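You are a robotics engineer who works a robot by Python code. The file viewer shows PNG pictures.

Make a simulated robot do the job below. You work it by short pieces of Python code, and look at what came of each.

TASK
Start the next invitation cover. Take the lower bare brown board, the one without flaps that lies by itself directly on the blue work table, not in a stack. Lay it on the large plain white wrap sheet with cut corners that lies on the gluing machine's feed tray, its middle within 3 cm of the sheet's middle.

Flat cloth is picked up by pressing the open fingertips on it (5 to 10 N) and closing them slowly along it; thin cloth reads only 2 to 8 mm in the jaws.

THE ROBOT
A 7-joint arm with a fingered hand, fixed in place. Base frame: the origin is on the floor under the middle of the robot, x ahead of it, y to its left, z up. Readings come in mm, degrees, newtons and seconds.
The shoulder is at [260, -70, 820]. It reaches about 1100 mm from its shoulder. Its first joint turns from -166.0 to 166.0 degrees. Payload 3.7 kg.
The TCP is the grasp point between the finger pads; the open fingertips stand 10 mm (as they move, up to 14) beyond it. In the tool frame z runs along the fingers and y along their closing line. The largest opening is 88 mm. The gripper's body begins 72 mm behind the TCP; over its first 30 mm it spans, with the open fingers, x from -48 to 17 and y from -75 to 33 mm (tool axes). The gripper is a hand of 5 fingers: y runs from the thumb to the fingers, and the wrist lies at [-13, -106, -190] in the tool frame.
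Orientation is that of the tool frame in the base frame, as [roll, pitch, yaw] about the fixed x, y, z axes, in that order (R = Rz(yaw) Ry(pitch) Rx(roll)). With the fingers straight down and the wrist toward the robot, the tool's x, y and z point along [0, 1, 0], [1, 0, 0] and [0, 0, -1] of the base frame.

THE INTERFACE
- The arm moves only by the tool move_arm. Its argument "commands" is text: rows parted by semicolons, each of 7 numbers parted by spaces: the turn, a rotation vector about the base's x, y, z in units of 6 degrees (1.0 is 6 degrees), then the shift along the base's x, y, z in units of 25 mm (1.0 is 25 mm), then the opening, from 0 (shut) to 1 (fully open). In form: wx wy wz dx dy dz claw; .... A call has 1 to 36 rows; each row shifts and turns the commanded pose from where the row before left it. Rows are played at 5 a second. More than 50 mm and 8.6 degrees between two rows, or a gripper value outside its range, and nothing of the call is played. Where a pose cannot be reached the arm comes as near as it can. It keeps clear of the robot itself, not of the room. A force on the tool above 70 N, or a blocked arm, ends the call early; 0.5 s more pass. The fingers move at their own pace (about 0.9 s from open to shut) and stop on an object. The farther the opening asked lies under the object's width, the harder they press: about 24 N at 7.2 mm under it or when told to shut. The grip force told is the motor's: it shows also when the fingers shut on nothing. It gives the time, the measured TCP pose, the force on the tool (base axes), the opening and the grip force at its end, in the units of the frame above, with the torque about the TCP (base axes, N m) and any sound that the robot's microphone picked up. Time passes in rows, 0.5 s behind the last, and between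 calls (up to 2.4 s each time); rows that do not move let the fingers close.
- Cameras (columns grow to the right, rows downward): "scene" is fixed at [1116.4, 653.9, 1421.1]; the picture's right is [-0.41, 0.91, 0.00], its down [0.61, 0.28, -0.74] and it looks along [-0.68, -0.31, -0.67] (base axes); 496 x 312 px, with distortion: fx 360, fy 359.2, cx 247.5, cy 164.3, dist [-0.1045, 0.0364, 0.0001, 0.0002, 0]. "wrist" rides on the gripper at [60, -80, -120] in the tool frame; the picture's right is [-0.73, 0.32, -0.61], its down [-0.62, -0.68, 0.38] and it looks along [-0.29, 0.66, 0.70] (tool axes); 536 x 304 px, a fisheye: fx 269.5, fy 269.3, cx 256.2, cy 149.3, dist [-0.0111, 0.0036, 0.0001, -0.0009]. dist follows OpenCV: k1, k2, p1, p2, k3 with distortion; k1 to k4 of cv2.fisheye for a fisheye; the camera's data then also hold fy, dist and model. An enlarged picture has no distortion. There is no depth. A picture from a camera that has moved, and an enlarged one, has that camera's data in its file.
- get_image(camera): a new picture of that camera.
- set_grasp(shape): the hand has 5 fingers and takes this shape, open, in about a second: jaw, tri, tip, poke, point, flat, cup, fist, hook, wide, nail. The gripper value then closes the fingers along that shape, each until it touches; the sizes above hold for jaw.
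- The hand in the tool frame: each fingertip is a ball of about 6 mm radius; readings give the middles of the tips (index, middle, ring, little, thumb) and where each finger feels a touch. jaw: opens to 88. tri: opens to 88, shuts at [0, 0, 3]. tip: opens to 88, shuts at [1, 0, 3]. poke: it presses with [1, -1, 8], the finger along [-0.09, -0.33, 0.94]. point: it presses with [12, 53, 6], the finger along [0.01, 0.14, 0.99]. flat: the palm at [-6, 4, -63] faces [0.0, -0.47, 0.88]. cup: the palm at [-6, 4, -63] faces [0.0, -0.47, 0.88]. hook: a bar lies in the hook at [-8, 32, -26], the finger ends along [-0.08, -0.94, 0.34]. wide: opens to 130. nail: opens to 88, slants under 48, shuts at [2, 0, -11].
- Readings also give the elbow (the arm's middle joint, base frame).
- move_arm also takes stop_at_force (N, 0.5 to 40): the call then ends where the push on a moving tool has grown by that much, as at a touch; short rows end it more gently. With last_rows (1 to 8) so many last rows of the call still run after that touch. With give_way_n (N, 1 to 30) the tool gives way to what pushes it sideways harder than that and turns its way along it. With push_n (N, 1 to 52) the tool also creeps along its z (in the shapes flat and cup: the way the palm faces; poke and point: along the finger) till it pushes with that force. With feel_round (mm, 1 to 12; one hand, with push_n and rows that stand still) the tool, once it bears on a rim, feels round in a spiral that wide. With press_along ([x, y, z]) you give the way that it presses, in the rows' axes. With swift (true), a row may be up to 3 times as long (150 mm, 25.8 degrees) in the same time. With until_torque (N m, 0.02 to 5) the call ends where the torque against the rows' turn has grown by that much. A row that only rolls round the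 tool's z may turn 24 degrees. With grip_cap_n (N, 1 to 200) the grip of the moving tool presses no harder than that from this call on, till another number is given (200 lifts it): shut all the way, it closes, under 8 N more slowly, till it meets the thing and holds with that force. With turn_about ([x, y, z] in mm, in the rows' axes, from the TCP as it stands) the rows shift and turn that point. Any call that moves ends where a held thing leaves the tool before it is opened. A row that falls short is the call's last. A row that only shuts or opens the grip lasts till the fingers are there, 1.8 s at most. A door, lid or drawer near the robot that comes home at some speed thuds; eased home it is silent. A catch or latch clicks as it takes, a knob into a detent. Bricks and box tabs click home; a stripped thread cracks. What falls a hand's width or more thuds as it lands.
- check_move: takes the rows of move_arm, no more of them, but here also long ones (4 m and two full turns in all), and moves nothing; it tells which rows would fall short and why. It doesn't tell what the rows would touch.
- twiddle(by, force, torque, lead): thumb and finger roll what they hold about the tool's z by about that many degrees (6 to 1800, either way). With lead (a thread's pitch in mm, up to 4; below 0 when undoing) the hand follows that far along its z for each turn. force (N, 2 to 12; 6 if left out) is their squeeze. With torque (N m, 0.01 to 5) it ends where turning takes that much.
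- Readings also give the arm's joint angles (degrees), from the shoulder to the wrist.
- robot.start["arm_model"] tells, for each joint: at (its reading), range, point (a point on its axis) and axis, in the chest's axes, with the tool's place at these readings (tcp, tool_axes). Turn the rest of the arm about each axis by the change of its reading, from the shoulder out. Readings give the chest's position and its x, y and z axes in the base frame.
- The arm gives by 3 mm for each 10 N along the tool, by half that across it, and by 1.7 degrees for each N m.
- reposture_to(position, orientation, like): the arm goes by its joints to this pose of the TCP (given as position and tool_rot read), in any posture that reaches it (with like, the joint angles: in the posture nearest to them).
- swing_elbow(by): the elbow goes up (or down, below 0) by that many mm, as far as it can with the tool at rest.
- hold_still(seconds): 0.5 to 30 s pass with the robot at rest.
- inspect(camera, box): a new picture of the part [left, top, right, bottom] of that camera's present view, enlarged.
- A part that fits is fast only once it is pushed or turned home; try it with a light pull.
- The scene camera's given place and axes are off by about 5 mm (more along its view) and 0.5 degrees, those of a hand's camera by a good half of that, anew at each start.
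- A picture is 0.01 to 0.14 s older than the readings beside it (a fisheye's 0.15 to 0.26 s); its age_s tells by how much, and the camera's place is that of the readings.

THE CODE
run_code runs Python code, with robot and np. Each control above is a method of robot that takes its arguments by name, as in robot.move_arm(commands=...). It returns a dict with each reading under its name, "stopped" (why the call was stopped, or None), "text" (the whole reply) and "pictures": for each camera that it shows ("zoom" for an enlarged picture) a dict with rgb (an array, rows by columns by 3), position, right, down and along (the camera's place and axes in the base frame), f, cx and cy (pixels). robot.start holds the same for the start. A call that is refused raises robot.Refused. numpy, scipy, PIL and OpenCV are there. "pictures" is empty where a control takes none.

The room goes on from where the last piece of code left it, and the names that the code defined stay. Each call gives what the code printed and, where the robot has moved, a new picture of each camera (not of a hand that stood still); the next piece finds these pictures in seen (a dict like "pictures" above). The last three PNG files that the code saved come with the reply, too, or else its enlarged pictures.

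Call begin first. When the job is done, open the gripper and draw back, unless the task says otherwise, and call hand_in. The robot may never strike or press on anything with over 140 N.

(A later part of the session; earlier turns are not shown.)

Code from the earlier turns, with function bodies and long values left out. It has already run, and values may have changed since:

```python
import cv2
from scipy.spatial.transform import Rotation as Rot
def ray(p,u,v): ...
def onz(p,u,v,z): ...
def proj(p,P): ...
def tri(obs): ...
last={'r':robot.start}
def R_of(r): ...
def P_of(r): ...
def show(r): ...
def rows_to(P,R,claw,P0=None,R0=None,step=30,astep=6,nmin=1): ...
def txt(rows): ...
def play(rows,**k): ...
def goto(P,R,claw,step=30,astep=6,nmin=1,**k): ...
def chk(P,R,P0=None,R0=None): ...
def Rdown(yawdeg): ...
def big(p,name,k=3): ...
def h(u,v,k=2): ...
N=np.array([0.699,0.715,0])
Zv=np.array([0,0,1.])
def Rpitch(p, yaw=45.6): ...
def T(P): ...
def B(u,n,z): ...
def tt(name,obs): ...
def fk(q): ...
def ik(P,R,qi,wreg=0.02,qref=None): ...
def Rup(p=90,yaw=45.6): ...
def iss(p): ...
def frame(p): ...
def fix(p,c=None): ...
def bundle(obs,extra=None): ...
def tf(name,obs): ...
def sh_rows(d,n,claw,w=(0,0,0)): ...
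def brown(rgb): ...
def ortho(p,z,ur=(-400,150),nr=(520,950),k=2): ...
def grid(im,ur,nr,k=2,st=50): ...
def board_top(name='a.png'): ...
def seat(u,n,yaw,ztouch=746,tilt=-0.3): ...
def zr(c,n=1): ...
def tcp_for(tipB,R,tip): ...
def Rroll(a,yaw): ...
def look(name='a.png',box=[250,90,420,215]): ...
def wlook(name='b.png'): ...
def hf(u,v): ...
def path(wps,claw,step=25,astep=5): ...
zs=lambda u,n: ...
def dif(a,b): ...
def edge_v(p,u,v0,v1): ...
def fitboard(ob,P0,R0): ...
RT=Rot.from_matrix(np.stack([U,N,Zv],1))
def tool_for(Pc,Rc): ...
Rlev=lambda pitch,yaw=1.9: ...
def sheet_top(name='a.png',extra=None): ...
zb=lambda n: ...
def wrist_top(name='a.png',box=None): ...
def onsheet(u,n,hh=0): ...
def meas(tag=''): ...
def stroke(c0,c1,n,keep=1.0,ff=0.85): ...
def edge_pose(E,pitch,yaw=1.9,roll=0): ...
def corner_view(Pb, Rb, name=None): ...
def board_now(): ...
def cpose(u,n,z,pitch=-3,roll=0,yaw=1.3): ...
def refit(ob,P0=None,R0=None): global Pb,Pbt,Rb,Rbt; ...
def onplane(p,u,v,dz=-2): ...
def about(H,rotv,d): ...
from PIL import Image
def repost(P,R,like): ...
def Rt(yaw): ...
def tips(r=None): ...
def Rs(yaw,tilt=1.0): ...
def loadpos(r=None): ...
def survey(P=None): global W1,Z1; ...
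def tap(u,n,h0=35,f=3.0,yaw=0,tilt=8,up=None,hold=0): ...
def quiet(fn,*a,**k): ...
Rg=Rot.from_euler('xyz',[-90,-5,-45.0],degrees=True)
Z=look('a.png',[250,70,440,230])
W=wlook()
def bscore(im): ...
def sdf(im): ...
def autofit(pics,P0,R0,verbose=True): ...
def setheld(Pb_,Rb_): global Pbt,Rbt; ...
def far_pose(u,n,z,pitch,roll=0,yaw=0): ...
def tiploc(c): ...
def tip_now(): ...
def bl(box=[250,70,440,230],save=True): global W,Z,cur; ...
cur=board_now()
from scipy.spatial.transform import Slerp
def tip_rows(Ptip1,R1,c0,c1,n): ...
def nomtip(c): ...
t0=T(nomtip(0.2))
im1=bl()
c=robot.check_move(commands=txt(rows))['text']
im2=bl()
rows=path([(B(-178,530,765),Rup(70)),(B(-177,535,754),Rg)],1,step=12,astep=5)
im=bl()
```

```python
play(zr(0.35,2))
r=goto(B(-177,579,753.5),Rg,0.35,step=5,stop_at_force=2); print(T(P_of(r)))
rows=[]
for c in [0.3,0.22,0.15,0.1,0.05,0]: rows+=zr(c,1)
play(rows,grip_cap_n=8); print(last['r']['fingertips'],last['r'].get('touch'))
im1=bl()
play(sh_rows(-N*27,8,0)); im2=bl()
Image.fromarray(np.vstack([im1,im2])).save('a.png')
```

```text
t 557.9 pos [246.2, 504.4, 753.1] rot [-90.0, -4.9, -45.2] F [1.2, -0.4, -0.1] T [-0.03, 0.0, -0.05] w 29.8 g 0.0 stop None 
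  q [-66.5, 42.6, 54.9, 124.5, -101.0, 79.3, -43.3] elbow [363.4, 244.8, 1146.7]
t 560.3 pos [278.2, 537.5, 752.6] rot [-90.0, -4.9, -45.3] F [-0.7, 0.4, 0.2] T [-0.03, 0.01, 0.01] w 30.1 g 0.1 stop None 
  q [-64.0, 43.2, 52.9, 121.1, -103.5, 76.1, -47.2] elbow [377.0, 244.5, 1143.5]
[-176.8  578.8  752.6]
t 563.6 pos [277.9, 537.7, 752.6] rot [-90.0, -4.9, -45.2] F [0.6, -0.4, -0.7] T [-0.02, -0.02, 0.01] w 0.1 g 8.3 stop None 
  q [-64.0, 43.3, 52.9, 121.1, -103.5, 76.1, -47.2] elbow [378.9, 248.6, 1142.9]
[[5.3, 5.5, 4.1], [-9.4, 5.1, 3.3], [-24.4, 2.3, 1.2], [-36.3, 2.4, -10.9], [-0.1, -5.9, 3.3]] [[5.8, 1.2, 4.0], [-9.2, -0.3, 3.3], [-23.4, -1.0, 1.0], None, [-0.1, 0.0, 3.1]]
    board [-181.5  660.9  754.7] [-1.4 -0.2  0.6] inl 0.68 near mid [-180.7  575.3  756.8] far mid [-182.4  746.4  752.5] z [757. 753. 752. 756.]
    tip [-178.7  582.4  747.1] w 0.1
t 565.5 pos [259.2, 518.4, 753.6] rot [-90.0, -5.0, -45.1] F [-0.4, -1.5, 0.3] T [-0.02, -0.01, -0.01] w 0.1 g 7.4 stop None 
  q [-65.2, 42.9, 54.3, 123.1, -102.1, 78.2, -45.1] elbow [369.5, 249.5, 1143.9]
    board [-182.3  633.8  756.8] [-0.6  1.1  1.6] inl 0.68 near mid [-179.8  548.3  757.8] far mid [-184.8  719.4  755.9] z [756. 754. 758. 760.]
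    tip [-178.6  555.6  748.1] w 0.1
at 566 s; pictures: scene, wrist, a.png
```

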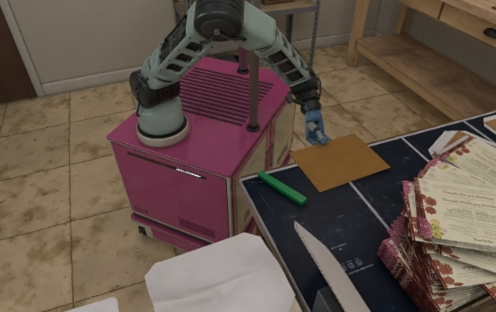

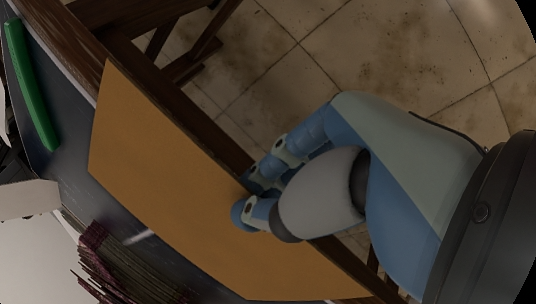

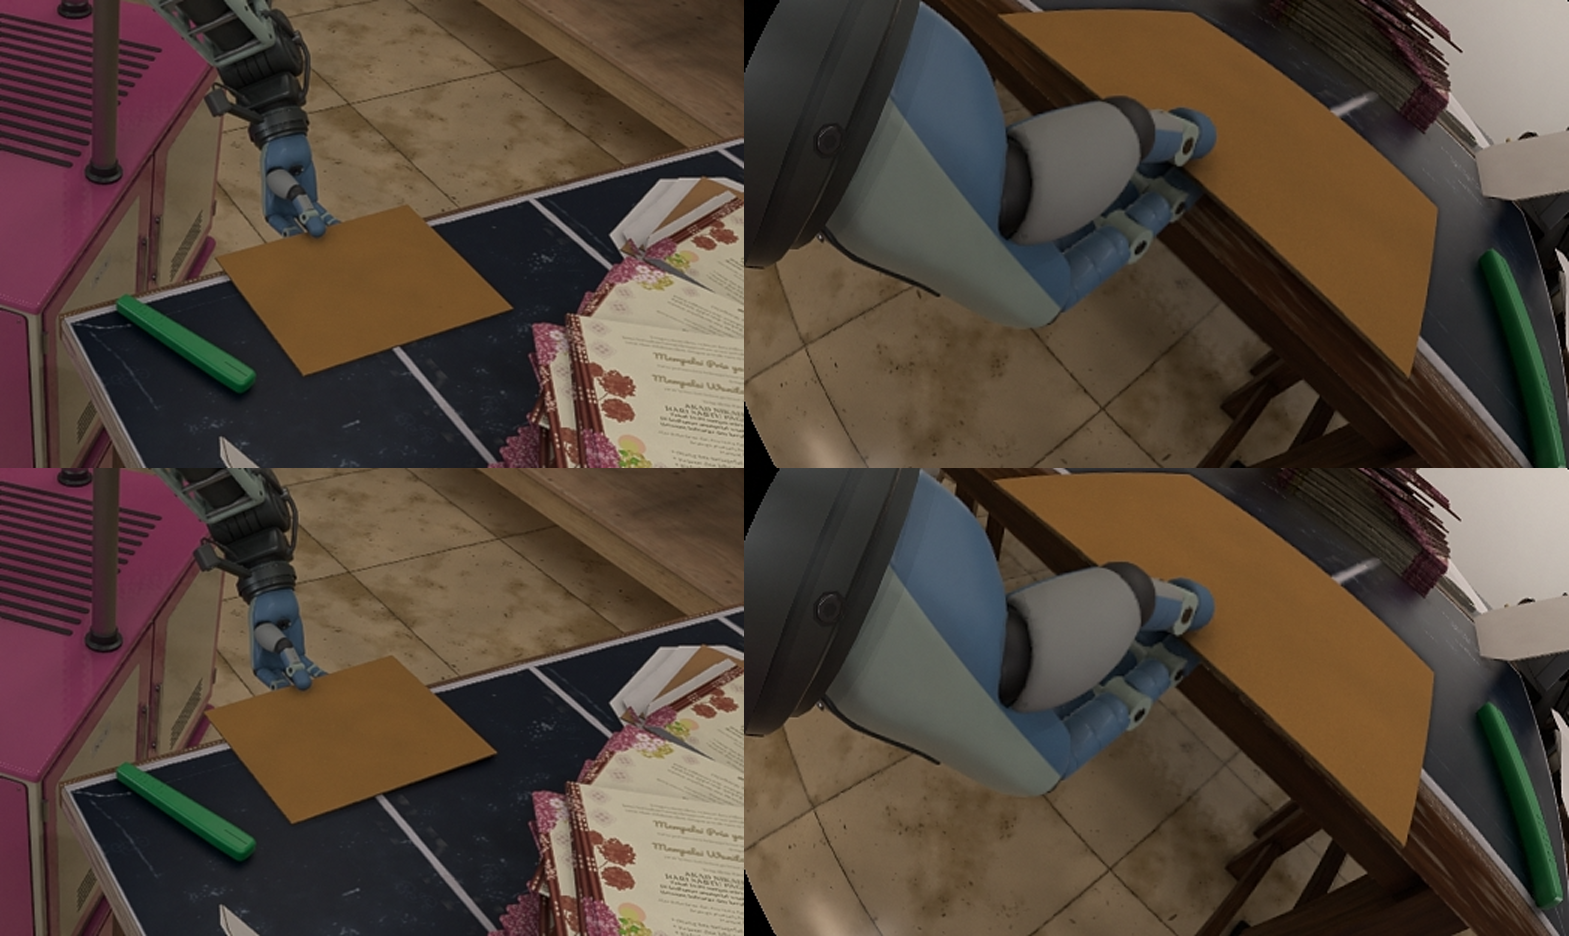

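```python
rows=[]
for c in [0.04,0.08,0.13,0.2,0.3,0.4]: rows+=zr(c,1)
play(rows); im=bl()
nm=T(cur[0]+cur[1].apply([0,-85.6,0]))
goto(B(nm[0]+4,nm[1]+15.5,753.5),Rg,0.4,step=5)
rows=[]
for c in [0.3,0.22,0.15,0.1,0.05,0]: rows+=zr(c,1)
play(rows,grip_cap_n=200); print(last['r']['fingertips'],last['r'].get('touch'),T(P_of(last['r'])))
play(sh_rows([0,0,50],10,0)); cur=board_now(); im1=bl(); setheld(*cur)
Image.fromarray(np.vstack([im,im1])).save('a.png')
```

```text
t 568.5 pos [259.2, 518.7, 753.7] rot [-90.0, -5.0, -45.1] F [0.7, -0.8, -0.2] T [0.0, 0.02, 0.01] w 32.9 g 0.0 stop None 
  q [-65.2, 42.9, 54.4, 123.1, -102.1, 78.1, -45.1] elbow [369.5, 249.5, 1143.9]
    board [-182.4  634.1  754.6] [-0.7  0.1  1.6] inl 0.65 near mid [-180.1  548.6  755.7] far mid [-184.7  719.7  753.6] z [755. 753. 754. 756.]
    tip [-177.3  554.9  730.1] w 32.9
t 569.4 pos [267.9, 526.7, 752.5] rot [-89.8, -5.1, -45.0] F [-0.3, 0.2, 0.6] T [-0.01, -0.02, -0.01] w 33.1 g 0.0 stop None 
  q [-64.5, 43.1, 53.7, 122.5, -103.2, 77.3, -46.0] elbow [373.9, 248.2, 1144.5]
t 572.2 pos [267.7, 526.5, 752.4] rot [-89.8, -5.0, -44.9] F [-0.3, -0.1, -1.0] T [-0.04, -0.01, -0.02] w 6.4 g 24.1 stop None 
  q [-64.5, 43.1, 53.7, 122.5, -103.2, 77.3, -46.1] elbow [373.9, 248.2, 1144.5]
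[[5.0, 7.0, 3.5], [-9.1, 8.4, 0.4], [-23.0, 6.6, -1.4], [-34.7, 7.7, -11.2], [0.5, -0.5, -0.7]] [[5.5, 5.2, 2.2], [-8.0, 3.7, 0.9], [-23.6, 3.0, -0.2], None, [1.8, 3.2, -0.7]] [-176.6  563.6  752.4]
t 574.7 pos [268.0, 526.8, 803.2] rot [-89.8, -5.0, -44.8] F [-0.1, -0.5, -1.4] T [-0.03, 0.03, -0.01] w 5.2 g 24.1 stop None 
  q [-62.2, 37.4, 56.7, 121.5, -98.1, 75.2, -51.3] elbow [371.3, 212.4, 1177.1]
    board [-183.9  634.4  808.4] [3.8 0.1 3.5] inl 0.72 near mid [-178.7  549.1  802.7] far mid [-189.1  719.6  814.1] z [803. 814. 814. 803.]
    tip [-177.2  565.6  795.1] w 5.2
    in tool [-7.4 -5.6 70.3] [93.6 -3.9  5.1]
at 575 s; pictures: scene, wrist, a.png
```

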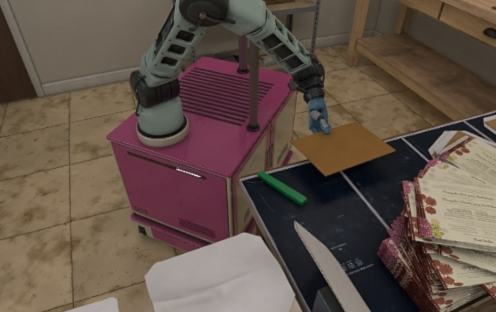

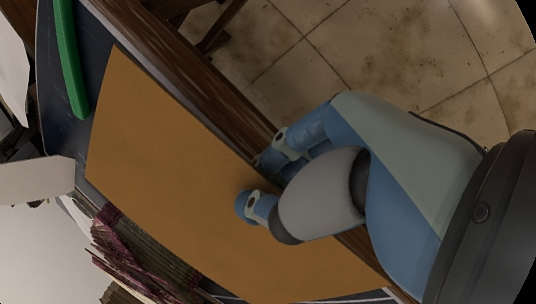

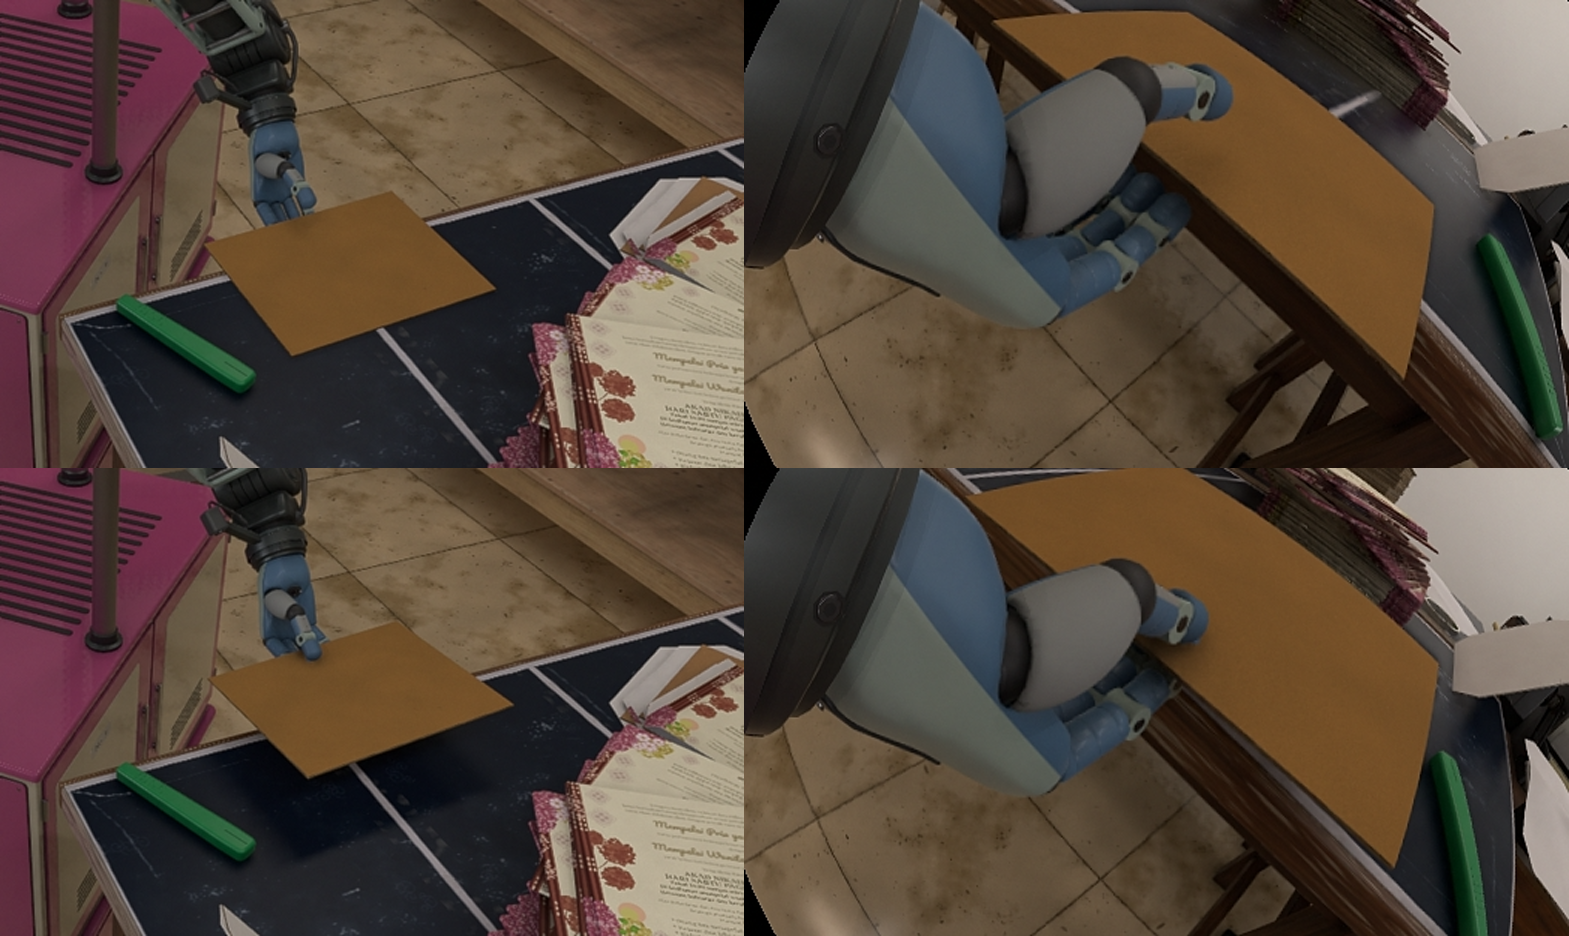

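```python
wps=[cpose(-183,640,860,-2,0,1.5),cpose(-120,700,895,-2,0,1.5),cpose(100,755,910,-2,0,1.5),cpose(260,795,905,-2,0,1.5),cpose(260,868,870,-6,0,1.5)]
rows=path(wps,0,step=26,astep=4); c=robot.check_move(commands=txt(rows[:36]))['text']; print(len(rows),c[:200])
if 'every row' in c:
    play(path(wps,0,step=16,astep=3))
    cur=board_now(); im=bl([100,170,320,312]); setheld(*cur); Image.fromarray(im).save('a.png')
```

```text
27 every row is in reach
fingertips at the last pose, as now bent (base frame): [[752.0, 381.0, 869.0], [740.0, 390.0, 868.0], [730.0, 399.0, 868.0], [713.0, 402.0, 868.0], [747.0, 384.0, 878.0]]
t 584.3 pos [745.7, 385.5, 875.3] rot [-99.4, -5.7, -45.9] F [-0.2, -0.1, -0.8] T [-0.04, 0.04, 0.0] w 5.8 g 23.8 stop None 
  q [1.5, 24.8, 58.5, 117.3, -87.4, 26.3, -105.0] elbow [475.2, -37.5, 1236.3]
    board [258.6 866.4 863.7] [-11.    0.9   1.7] inl 0.71 near mid [261.5 782.4 880. ] far mid [255.8 950.3 847.4] z [878. 846. 849. 882.]
    tip [262.  797.5 868.5] w 5.8
    in tool [-8.1 -0.6 70.2] [88.3 -4.3  6. ]
at 584 s; pictures: scene, wrist, a.png
```

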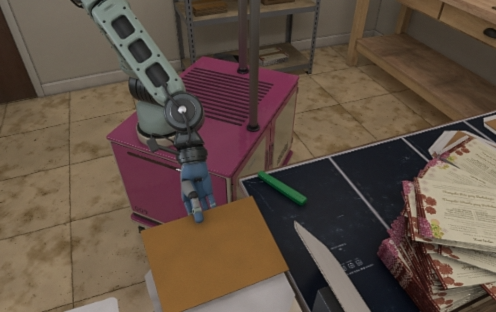

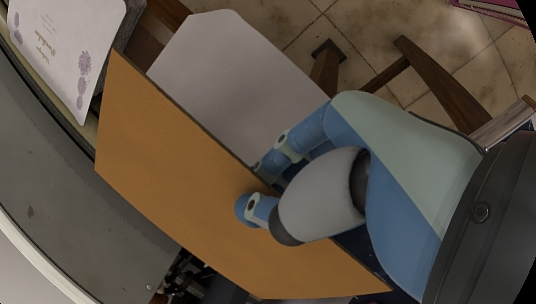

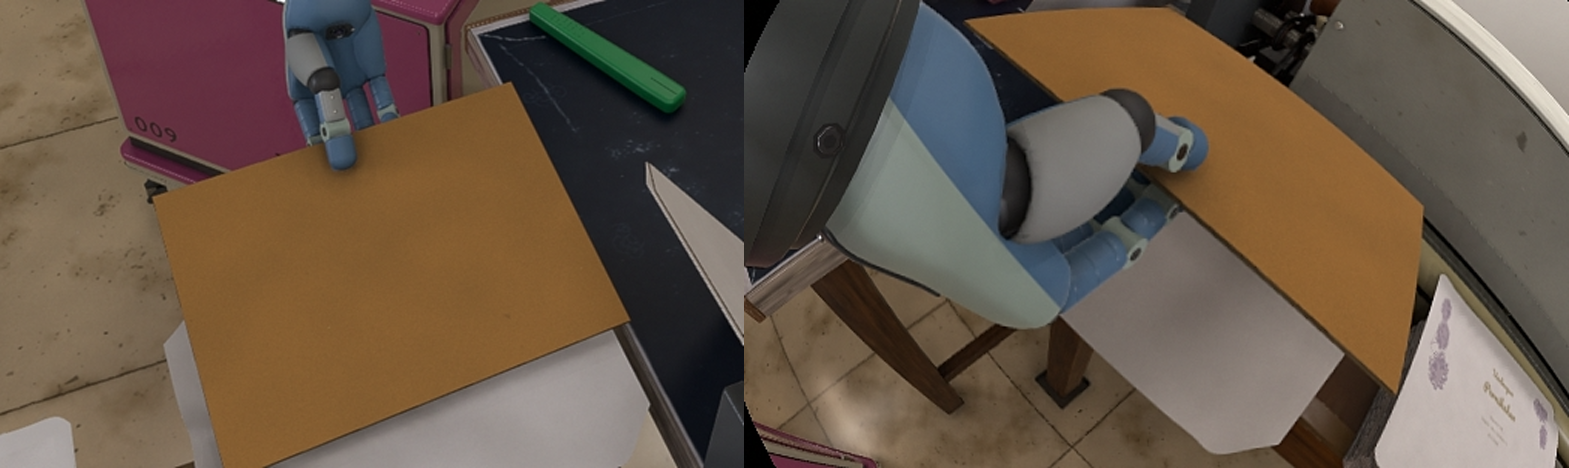

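```python
def zt(n): return 756.7+0.125*(n-872)
Pa,Ra=far_pose(256,956,zt(956)+2.5,7.1-16,0,1.5); print(T(Pa),Ra.as_euler('xyz',degrees=True), 'tcp height',T(Pa)[2]-zt(T(Pa)[1]))
tp=T(Pa+Ra.apply(tiploc(0.2))); print(tp,tp[2]-zt(tp[1]))
R2=Rup(57+7.1); R3=Rup(40+7.1)
seq=[(Pa,Ra),(B(tp[0],tp[1]-6,zt(tp[1]-6)+18)-R2.apply(tiploc(.6)),R2),(B(tp[0],tp[1]-20,zt(tp[1]-20)+12)-R3.apply(tiploc(1)),R3),(B(tp[0],tp[1]-55,zt(tp[1]-20)+25)-R3.apply(tiploc(1)),R3)]
rows=path(seq,0,step=20,astep=5); print(robot.check_move(commands=txt(rows))['text'][:200])
play(path([far_pose(256,956,zt(956)+35,7.1-16,0,1.5)],0,step=8,astep=2)); cur=board_now(); im=bl([100,200,320,312]); setheld(*cur)
big(Z,'a.png',3); Image.fromarray(W['rgb'][::-1,::-1]).resize((1608,912),Image.LANCZOS).save('b.png')
```

```text
[262.8 801.4 792.1] [-97.2  -6.5 -46.4] tcp height 44.17691958895
[262.5 802.5 777.1] 29.041195601226377
every row is in reach
fingertips at the last pose, as now bent (base frame): [[734.0, 366.0, 803.0], [724.0, 375.0, 804.0], [714.0, 385.0, 806.0], [700.0, 387.0, 811.0], [734.0, 373.0, 811.0]]
t 586.0 pos [748.2, 389.6, 825.3] rot [-97.6, -6.4, -46.2] F [-0.2, -0.5, -0.3] T [-0.07, 0.05, 0.0] w 4.0 g 24.4 stop None 
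  q [-2.1, 30.0, 55.1, 120.2, -107.5, 29.2, -87.1] elbow [512.6, -25.6, 1211.9]
    board [258.1 870.1 810.3] [-13.6  -1.5   1.6] inl 0.72 near mid [259.9 786.9 830.4] far mid [256.4 953.3 790.2] z [833. 793. 787. 827.]
    tip [261.2 802.4 818.6] w 4.0
    in tool [-8.4  5.  69.6] [84.1 -4.   4.4]
at 586 s; pictures: scene, wrist, a.png, b.png
```

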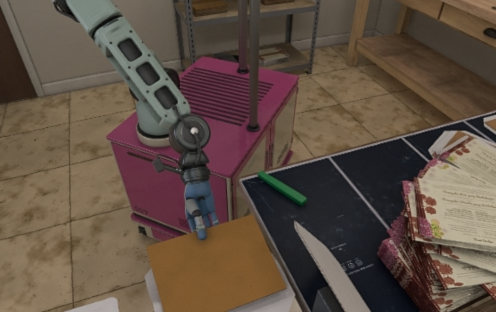

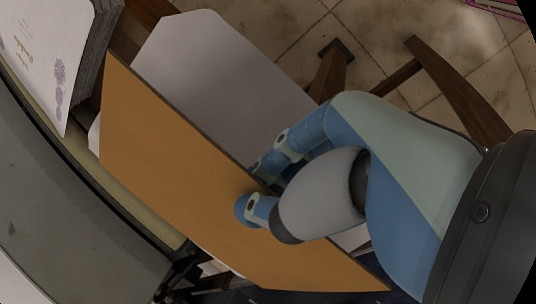

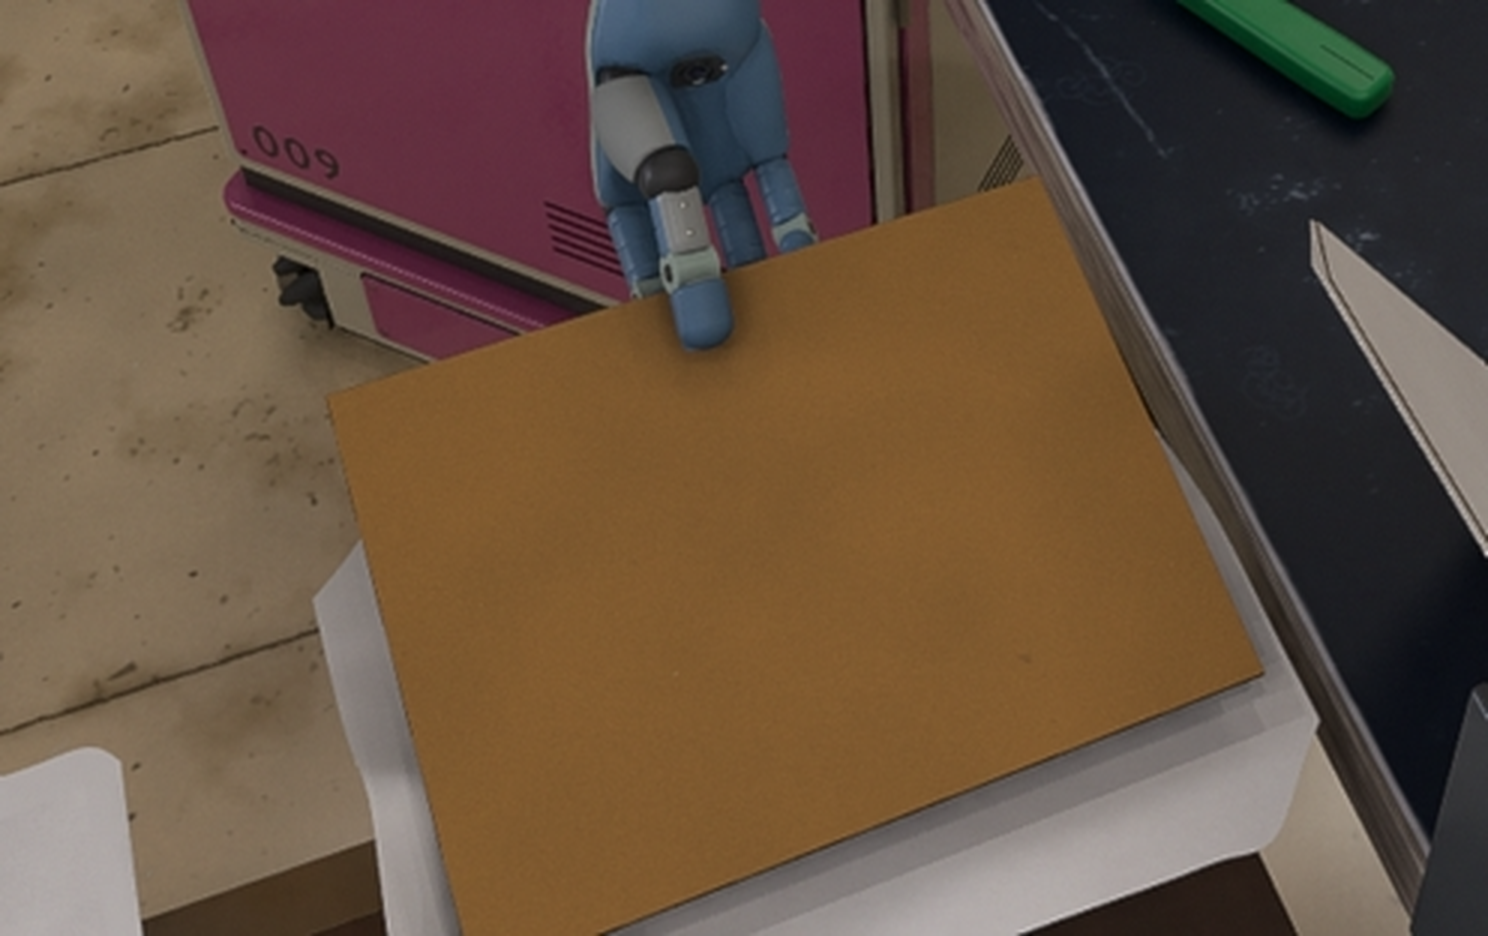

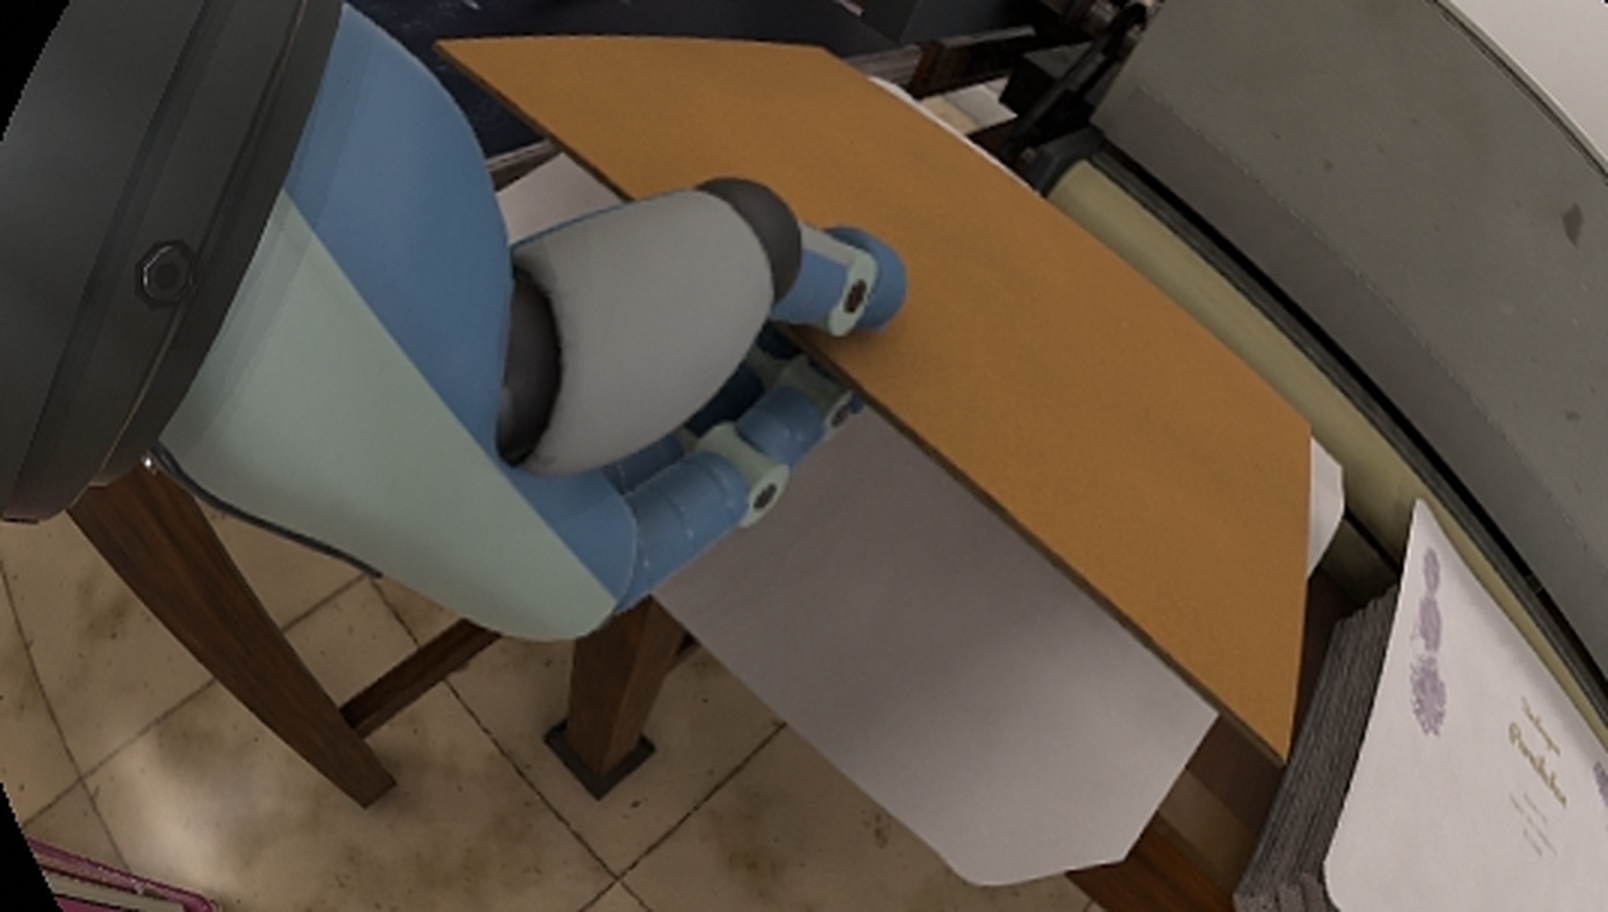

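```python
Pa,Ra=far_pose(258,957,zt(957)+3,7.1-18,0,1.5); print(T(Pa),Ra.as_euler('xyz',degrees=True))
play(path([(Pa,Ra)],0,step=3.5,astep=1)); cur=board_now(); im1=bl([100,200,320,312])
far=T(cur[0]+cur[1].apply([0,85.6,0])); print('far height',far[2]-zt(far[1]))
if far[2]-zt(far[1])<9:
    rows=[]
    for c in [0.04,0.08,0.13,0.2]: rows+=zr(c,1)
    play(rows); im2=bl([100,200,320,312])
big(Z,'a.png',3); Image.fromarray(W['rgb'][::-1,::-1]).resize((1608,912),Image.LANCZOS).save('b.png')
```

```text
[265.  803.7 798.2] [-95.   -4.8 -46.5]
t 588.4 pos [751.3, 389.9, 798.2] rot [-95.0, -5.1, -46.8] F [-0.3, -0.6, 0.1] T [-0.02, 0.02, 0.0] w 3.9 g 23.9 stop None 
  q [-0.8, 35.5, 57.1, 121.9, -120.7, 33.8, -76.3] elbow [550.3, -30.4, 1187.3]
    board [261.5 873.5 789.5] [-8.9 -1.3  1.1] inl 0.73 near mid [262.8 788.9 802.7] far mid [260.2 958.  776.2] z [805. 779. 774. 800.]
    tip [263.7 804.9 791.9] w 3.9
far height 8.752942489997963
t 589.9 pos [751.2, 389.4, 798.7] rot [-94.8, -5.0, -46.8] F [0.4, 0.1, 0.6] T [0.0, -0.03, 0.04] w 15.3 g 0.1 stop None 
  q [-0.7, 35.5, 57.2, 122.0, -120.7, 33.8, -76.2] elbow [551.7, -31.3, 1184.8]
    board [261.6 876.5 785.5] [-7.5 -1.5  2.2] inl 0.77 near mid [264.5 791.7 796.6] far mid [258.7 961.4 774.4] z [800. 777. 771. 794.]
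    tip [264.  805.8 784. ] w 15.3
at 590 s; pictures: scene, wrist, a.png, b.png
```

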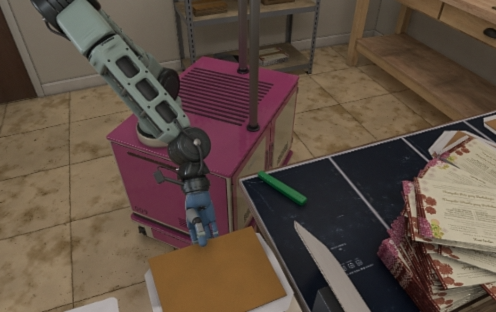

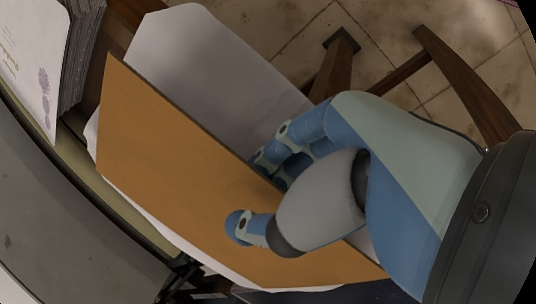

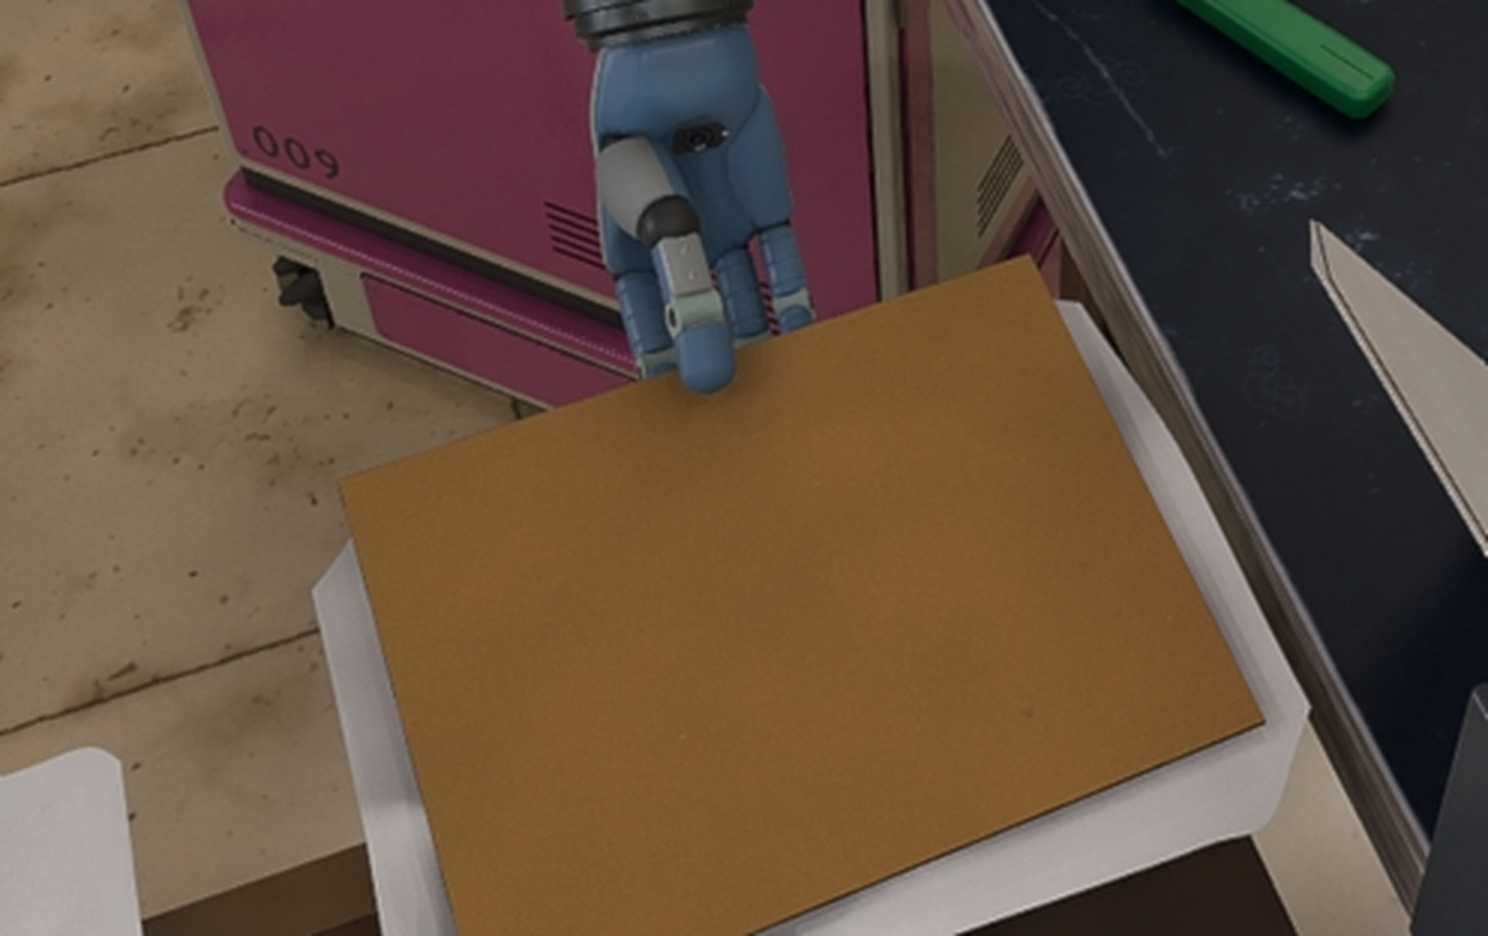

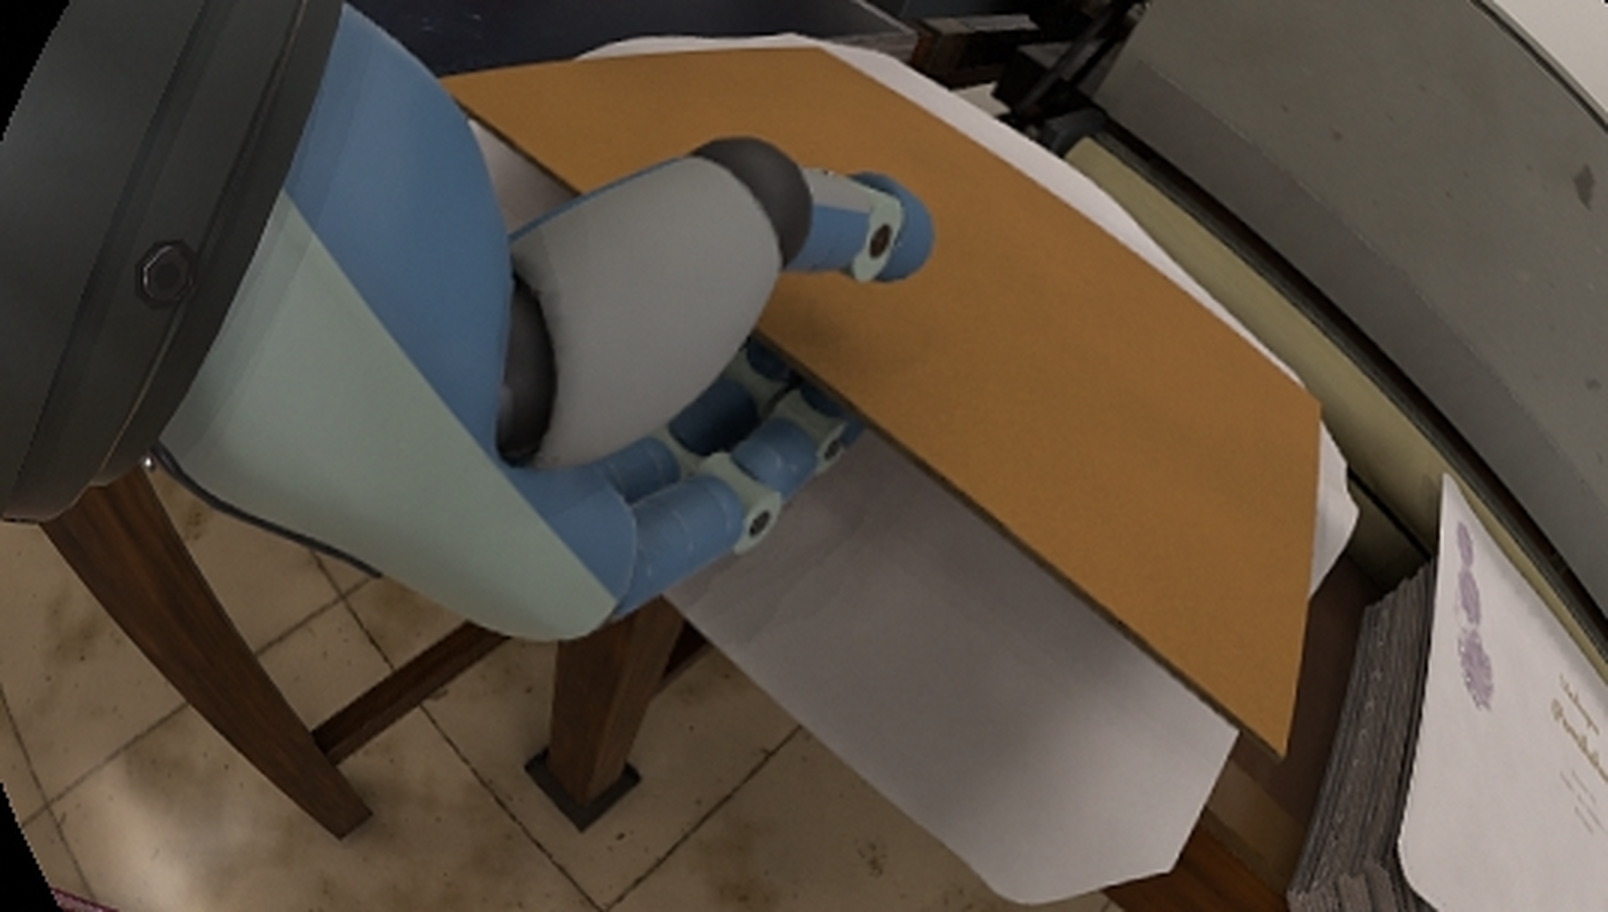

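```python
t0=T(nomtip(0.2)); print(t0)
n1=t0[1]-8
rows=tip_rows(B(t0[0],n1,zt(n1)+19),Rup(64,46.5),0.2,0.6,9); play(rows); im1=bl([100,200,320,312])
Image.fromarray(im1).save('c.png')
nm=T(cur[0]); ok=abs(nm[1]-876)<14 and abs(nm[0]-261)<14
if ok:
    n2=n1-13
    rows=tip_rows(B(t0[0],n2,zt(n2)+13),Rup(47,46.5),0.6,1.0,9); play(rows); im2=bl([100,200,320,312])
big(Z,'a.png',3); Image.fromarray(W['rgb'][::-1,::-1]).resize((1608,912),Image.LANCZOS).save('b.png')
```

```text
[264.3 805.3 783.8]
t 592.1 pos [754.6, 393.1, 796.5] rot [-116.4, 0.3, -43.4] F [0.1, 0.2, 1.0] T [-0.03, -0.02, 0.01] w 54.5 g 0.1 stop None 
  q [1.9, 38.3, 62.1, 110.1, -64.4, 36.3, -130.9] elbow [568.1, -41.9, 1174.9]
    board [259.9 875.5 780.4] [ 0.2 -5.2  2.2] inl 0.8 near mid [263.2 790.  780.1] far mid [256.6 961.1 780.7] z [791. 791. 770. 770.]
    tip [262.6 797.4 766.5] w 54.5
t 594.7 pos [760.6, 395.7, 796.6] rot [-133.0, 0.0, -43.4] F [-0.6, -1.3, 0.2] T [0.01, -0.03, 0.02] w 87.5 g 0.0 stop None 
  q [-1.4, 44.9, 65.2, 97.8, -50.5, 58.6, -144.8] elbow [598.8, -22.6, 1138.1]
    board [261.1 876.3 777.5] [12.4 -5.4  2.6] inl 0.72 near mid [266.7 792.9 759.2] far mid [255.5 959.7 795.9] z [770. 807. 785. 748.]
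    tip [265.3 783.7 758.5] w 87.5
at 595 s; pictures: scene, wrist, c.png, a.png, b.png
```

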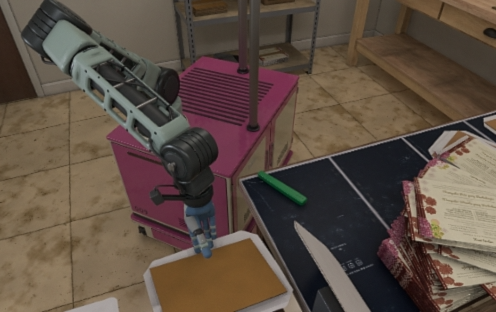

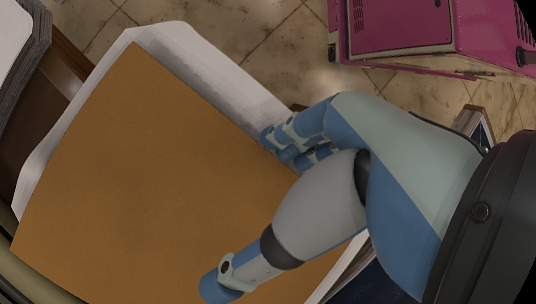

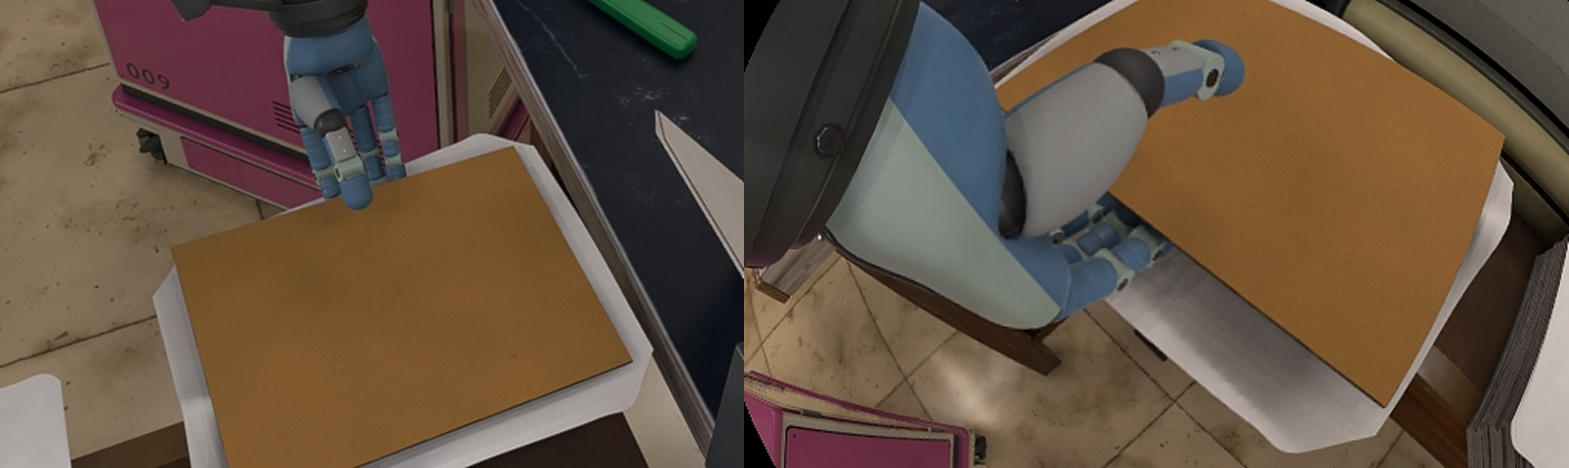

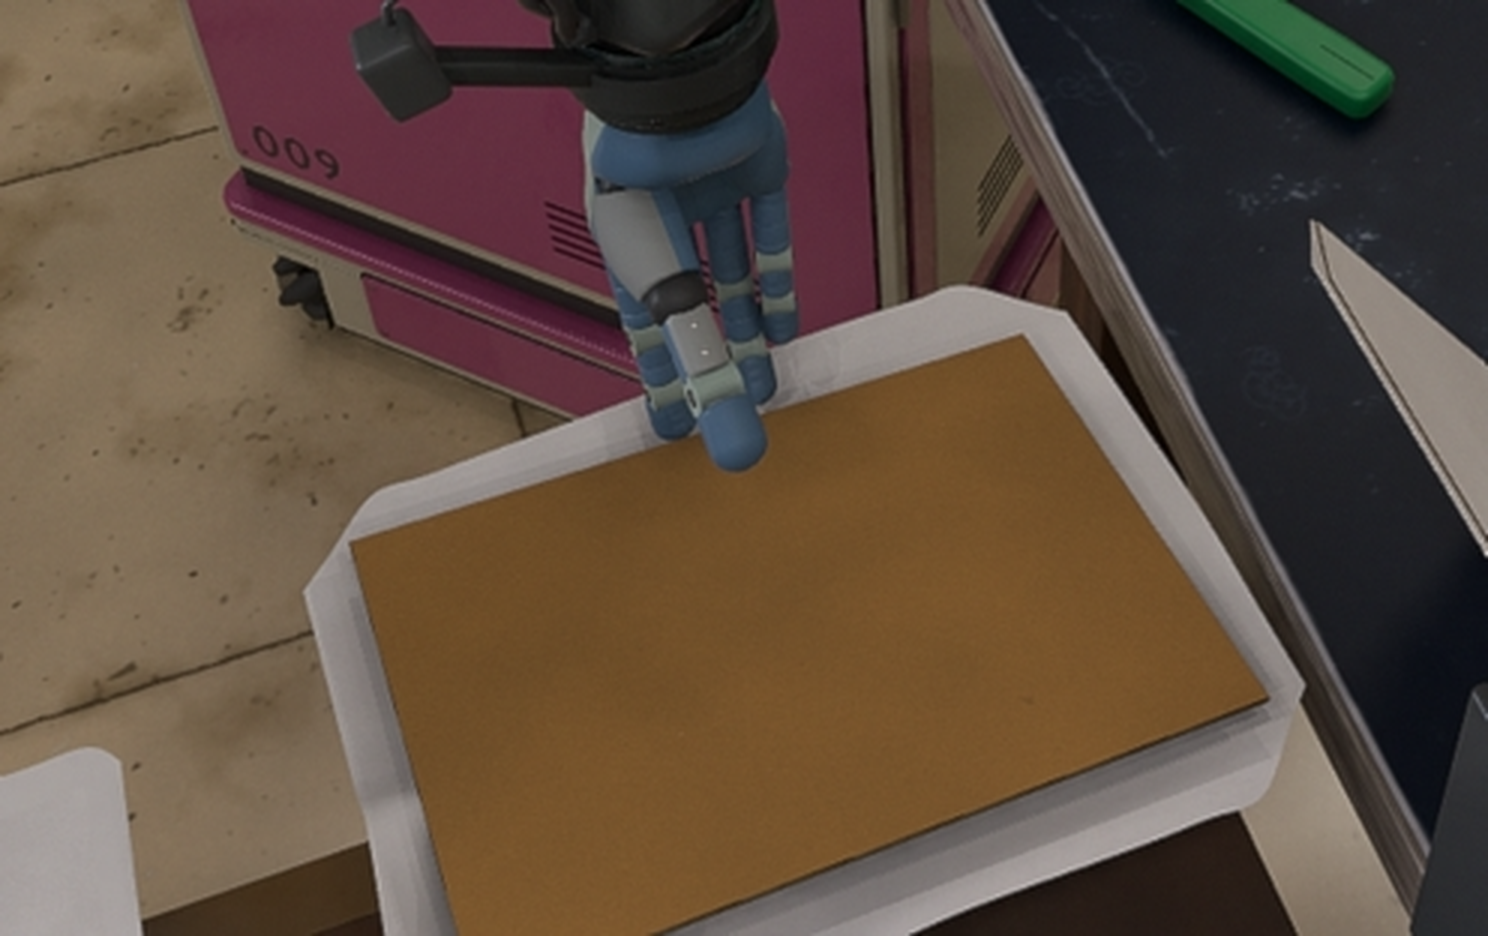

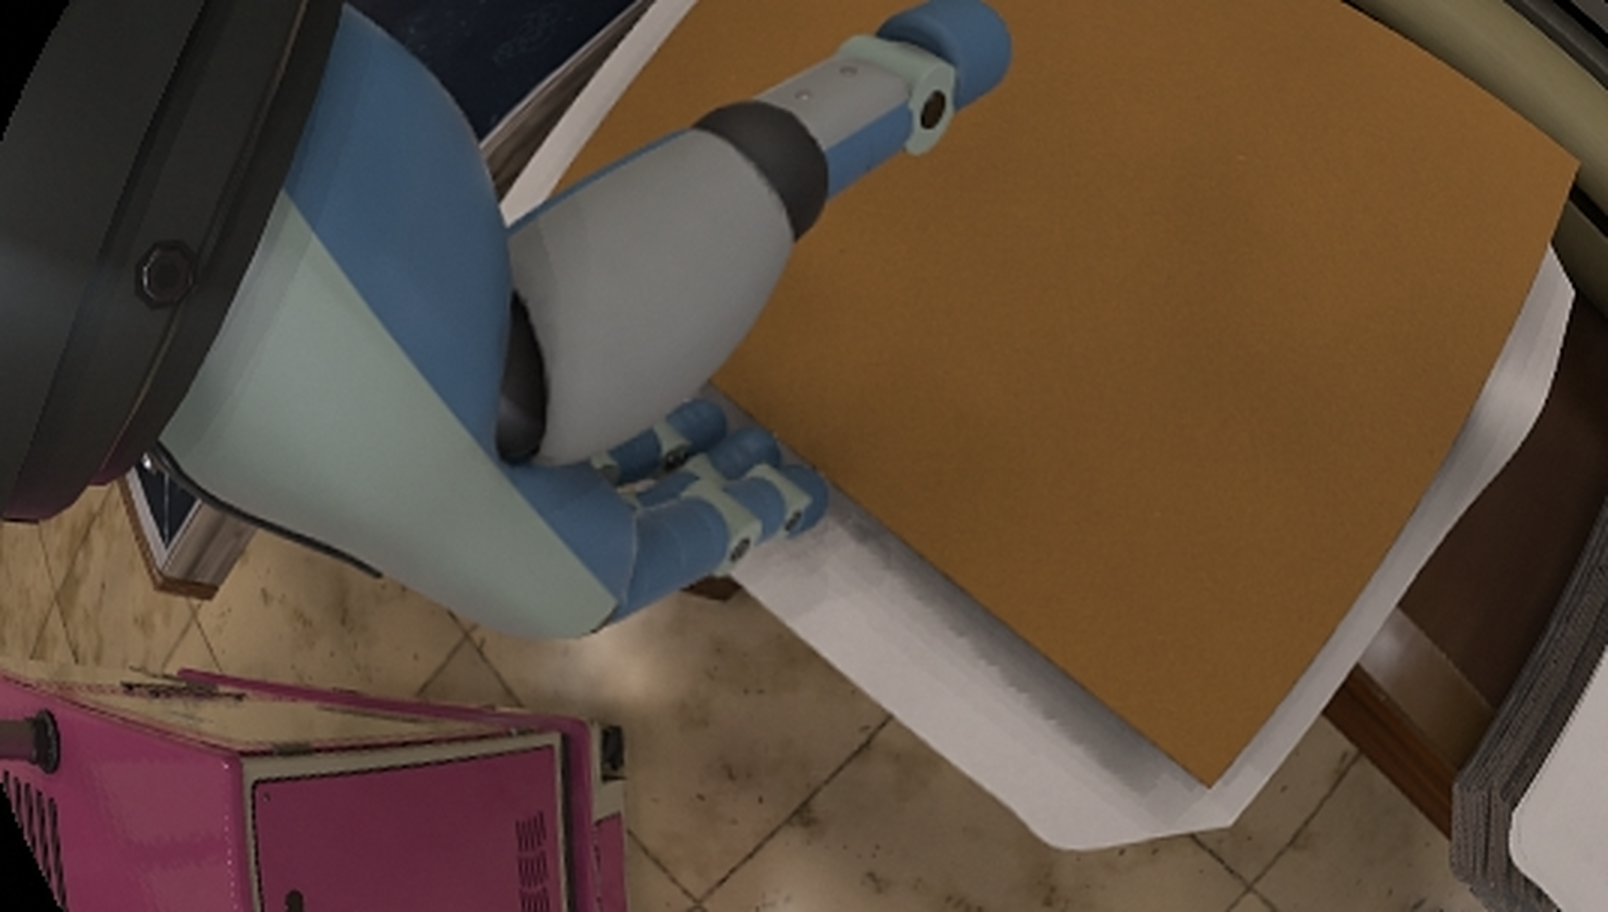

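```python
play(sh_rows(-N*25+Zv*8,6,1)+sh_rows(-N*25+Zv*60,5,1))
im1=bl([100,200,320,312])
r=robot.hold_still(seconds=5); last['r']=r
im2=bl([100,200,320,312])
big(Z,'a.png',3); Image.fromarray(W['rgb'][::-1,::-1]).resize((1608,912),Image.LANCZOS).save('b.png')
```

```text
t 597.6 pos [726.6, 360.8, 864.6] rot [-132.8, 0.1, -43.2] F [-0.8, -0.7, -0.1] T [0.02, -0.01, -0.01] w 87.5 g 0.0 stop None 
  q [6.5, 37.2, 72.5, 102.2, -43.8, 61.0, -147.2] elbow [555.8, -62.5, 1184.2]
    board [261.7 875.1 775.6] [12.2 -5.4  3.3] inl 0.76 near mid [268.1 791.7 757.5] far mid [255.3 958.6 793.6] z [768. 804. 783. 747.]
    tip [265.4 735.1 826.4] w 87.5
    board [261.7 874.7 774.6] [12.1 -5.2  3.1] inl 0.78 near mid [267.8 791.2 756.6] far mid [255.6 958.1 792.5] z [767. 803. 782. 746.]
    tip [265.7 735.1 825.9] w 87.5
at 603 s; pictures: scene, wrist, a.png, b.png
```

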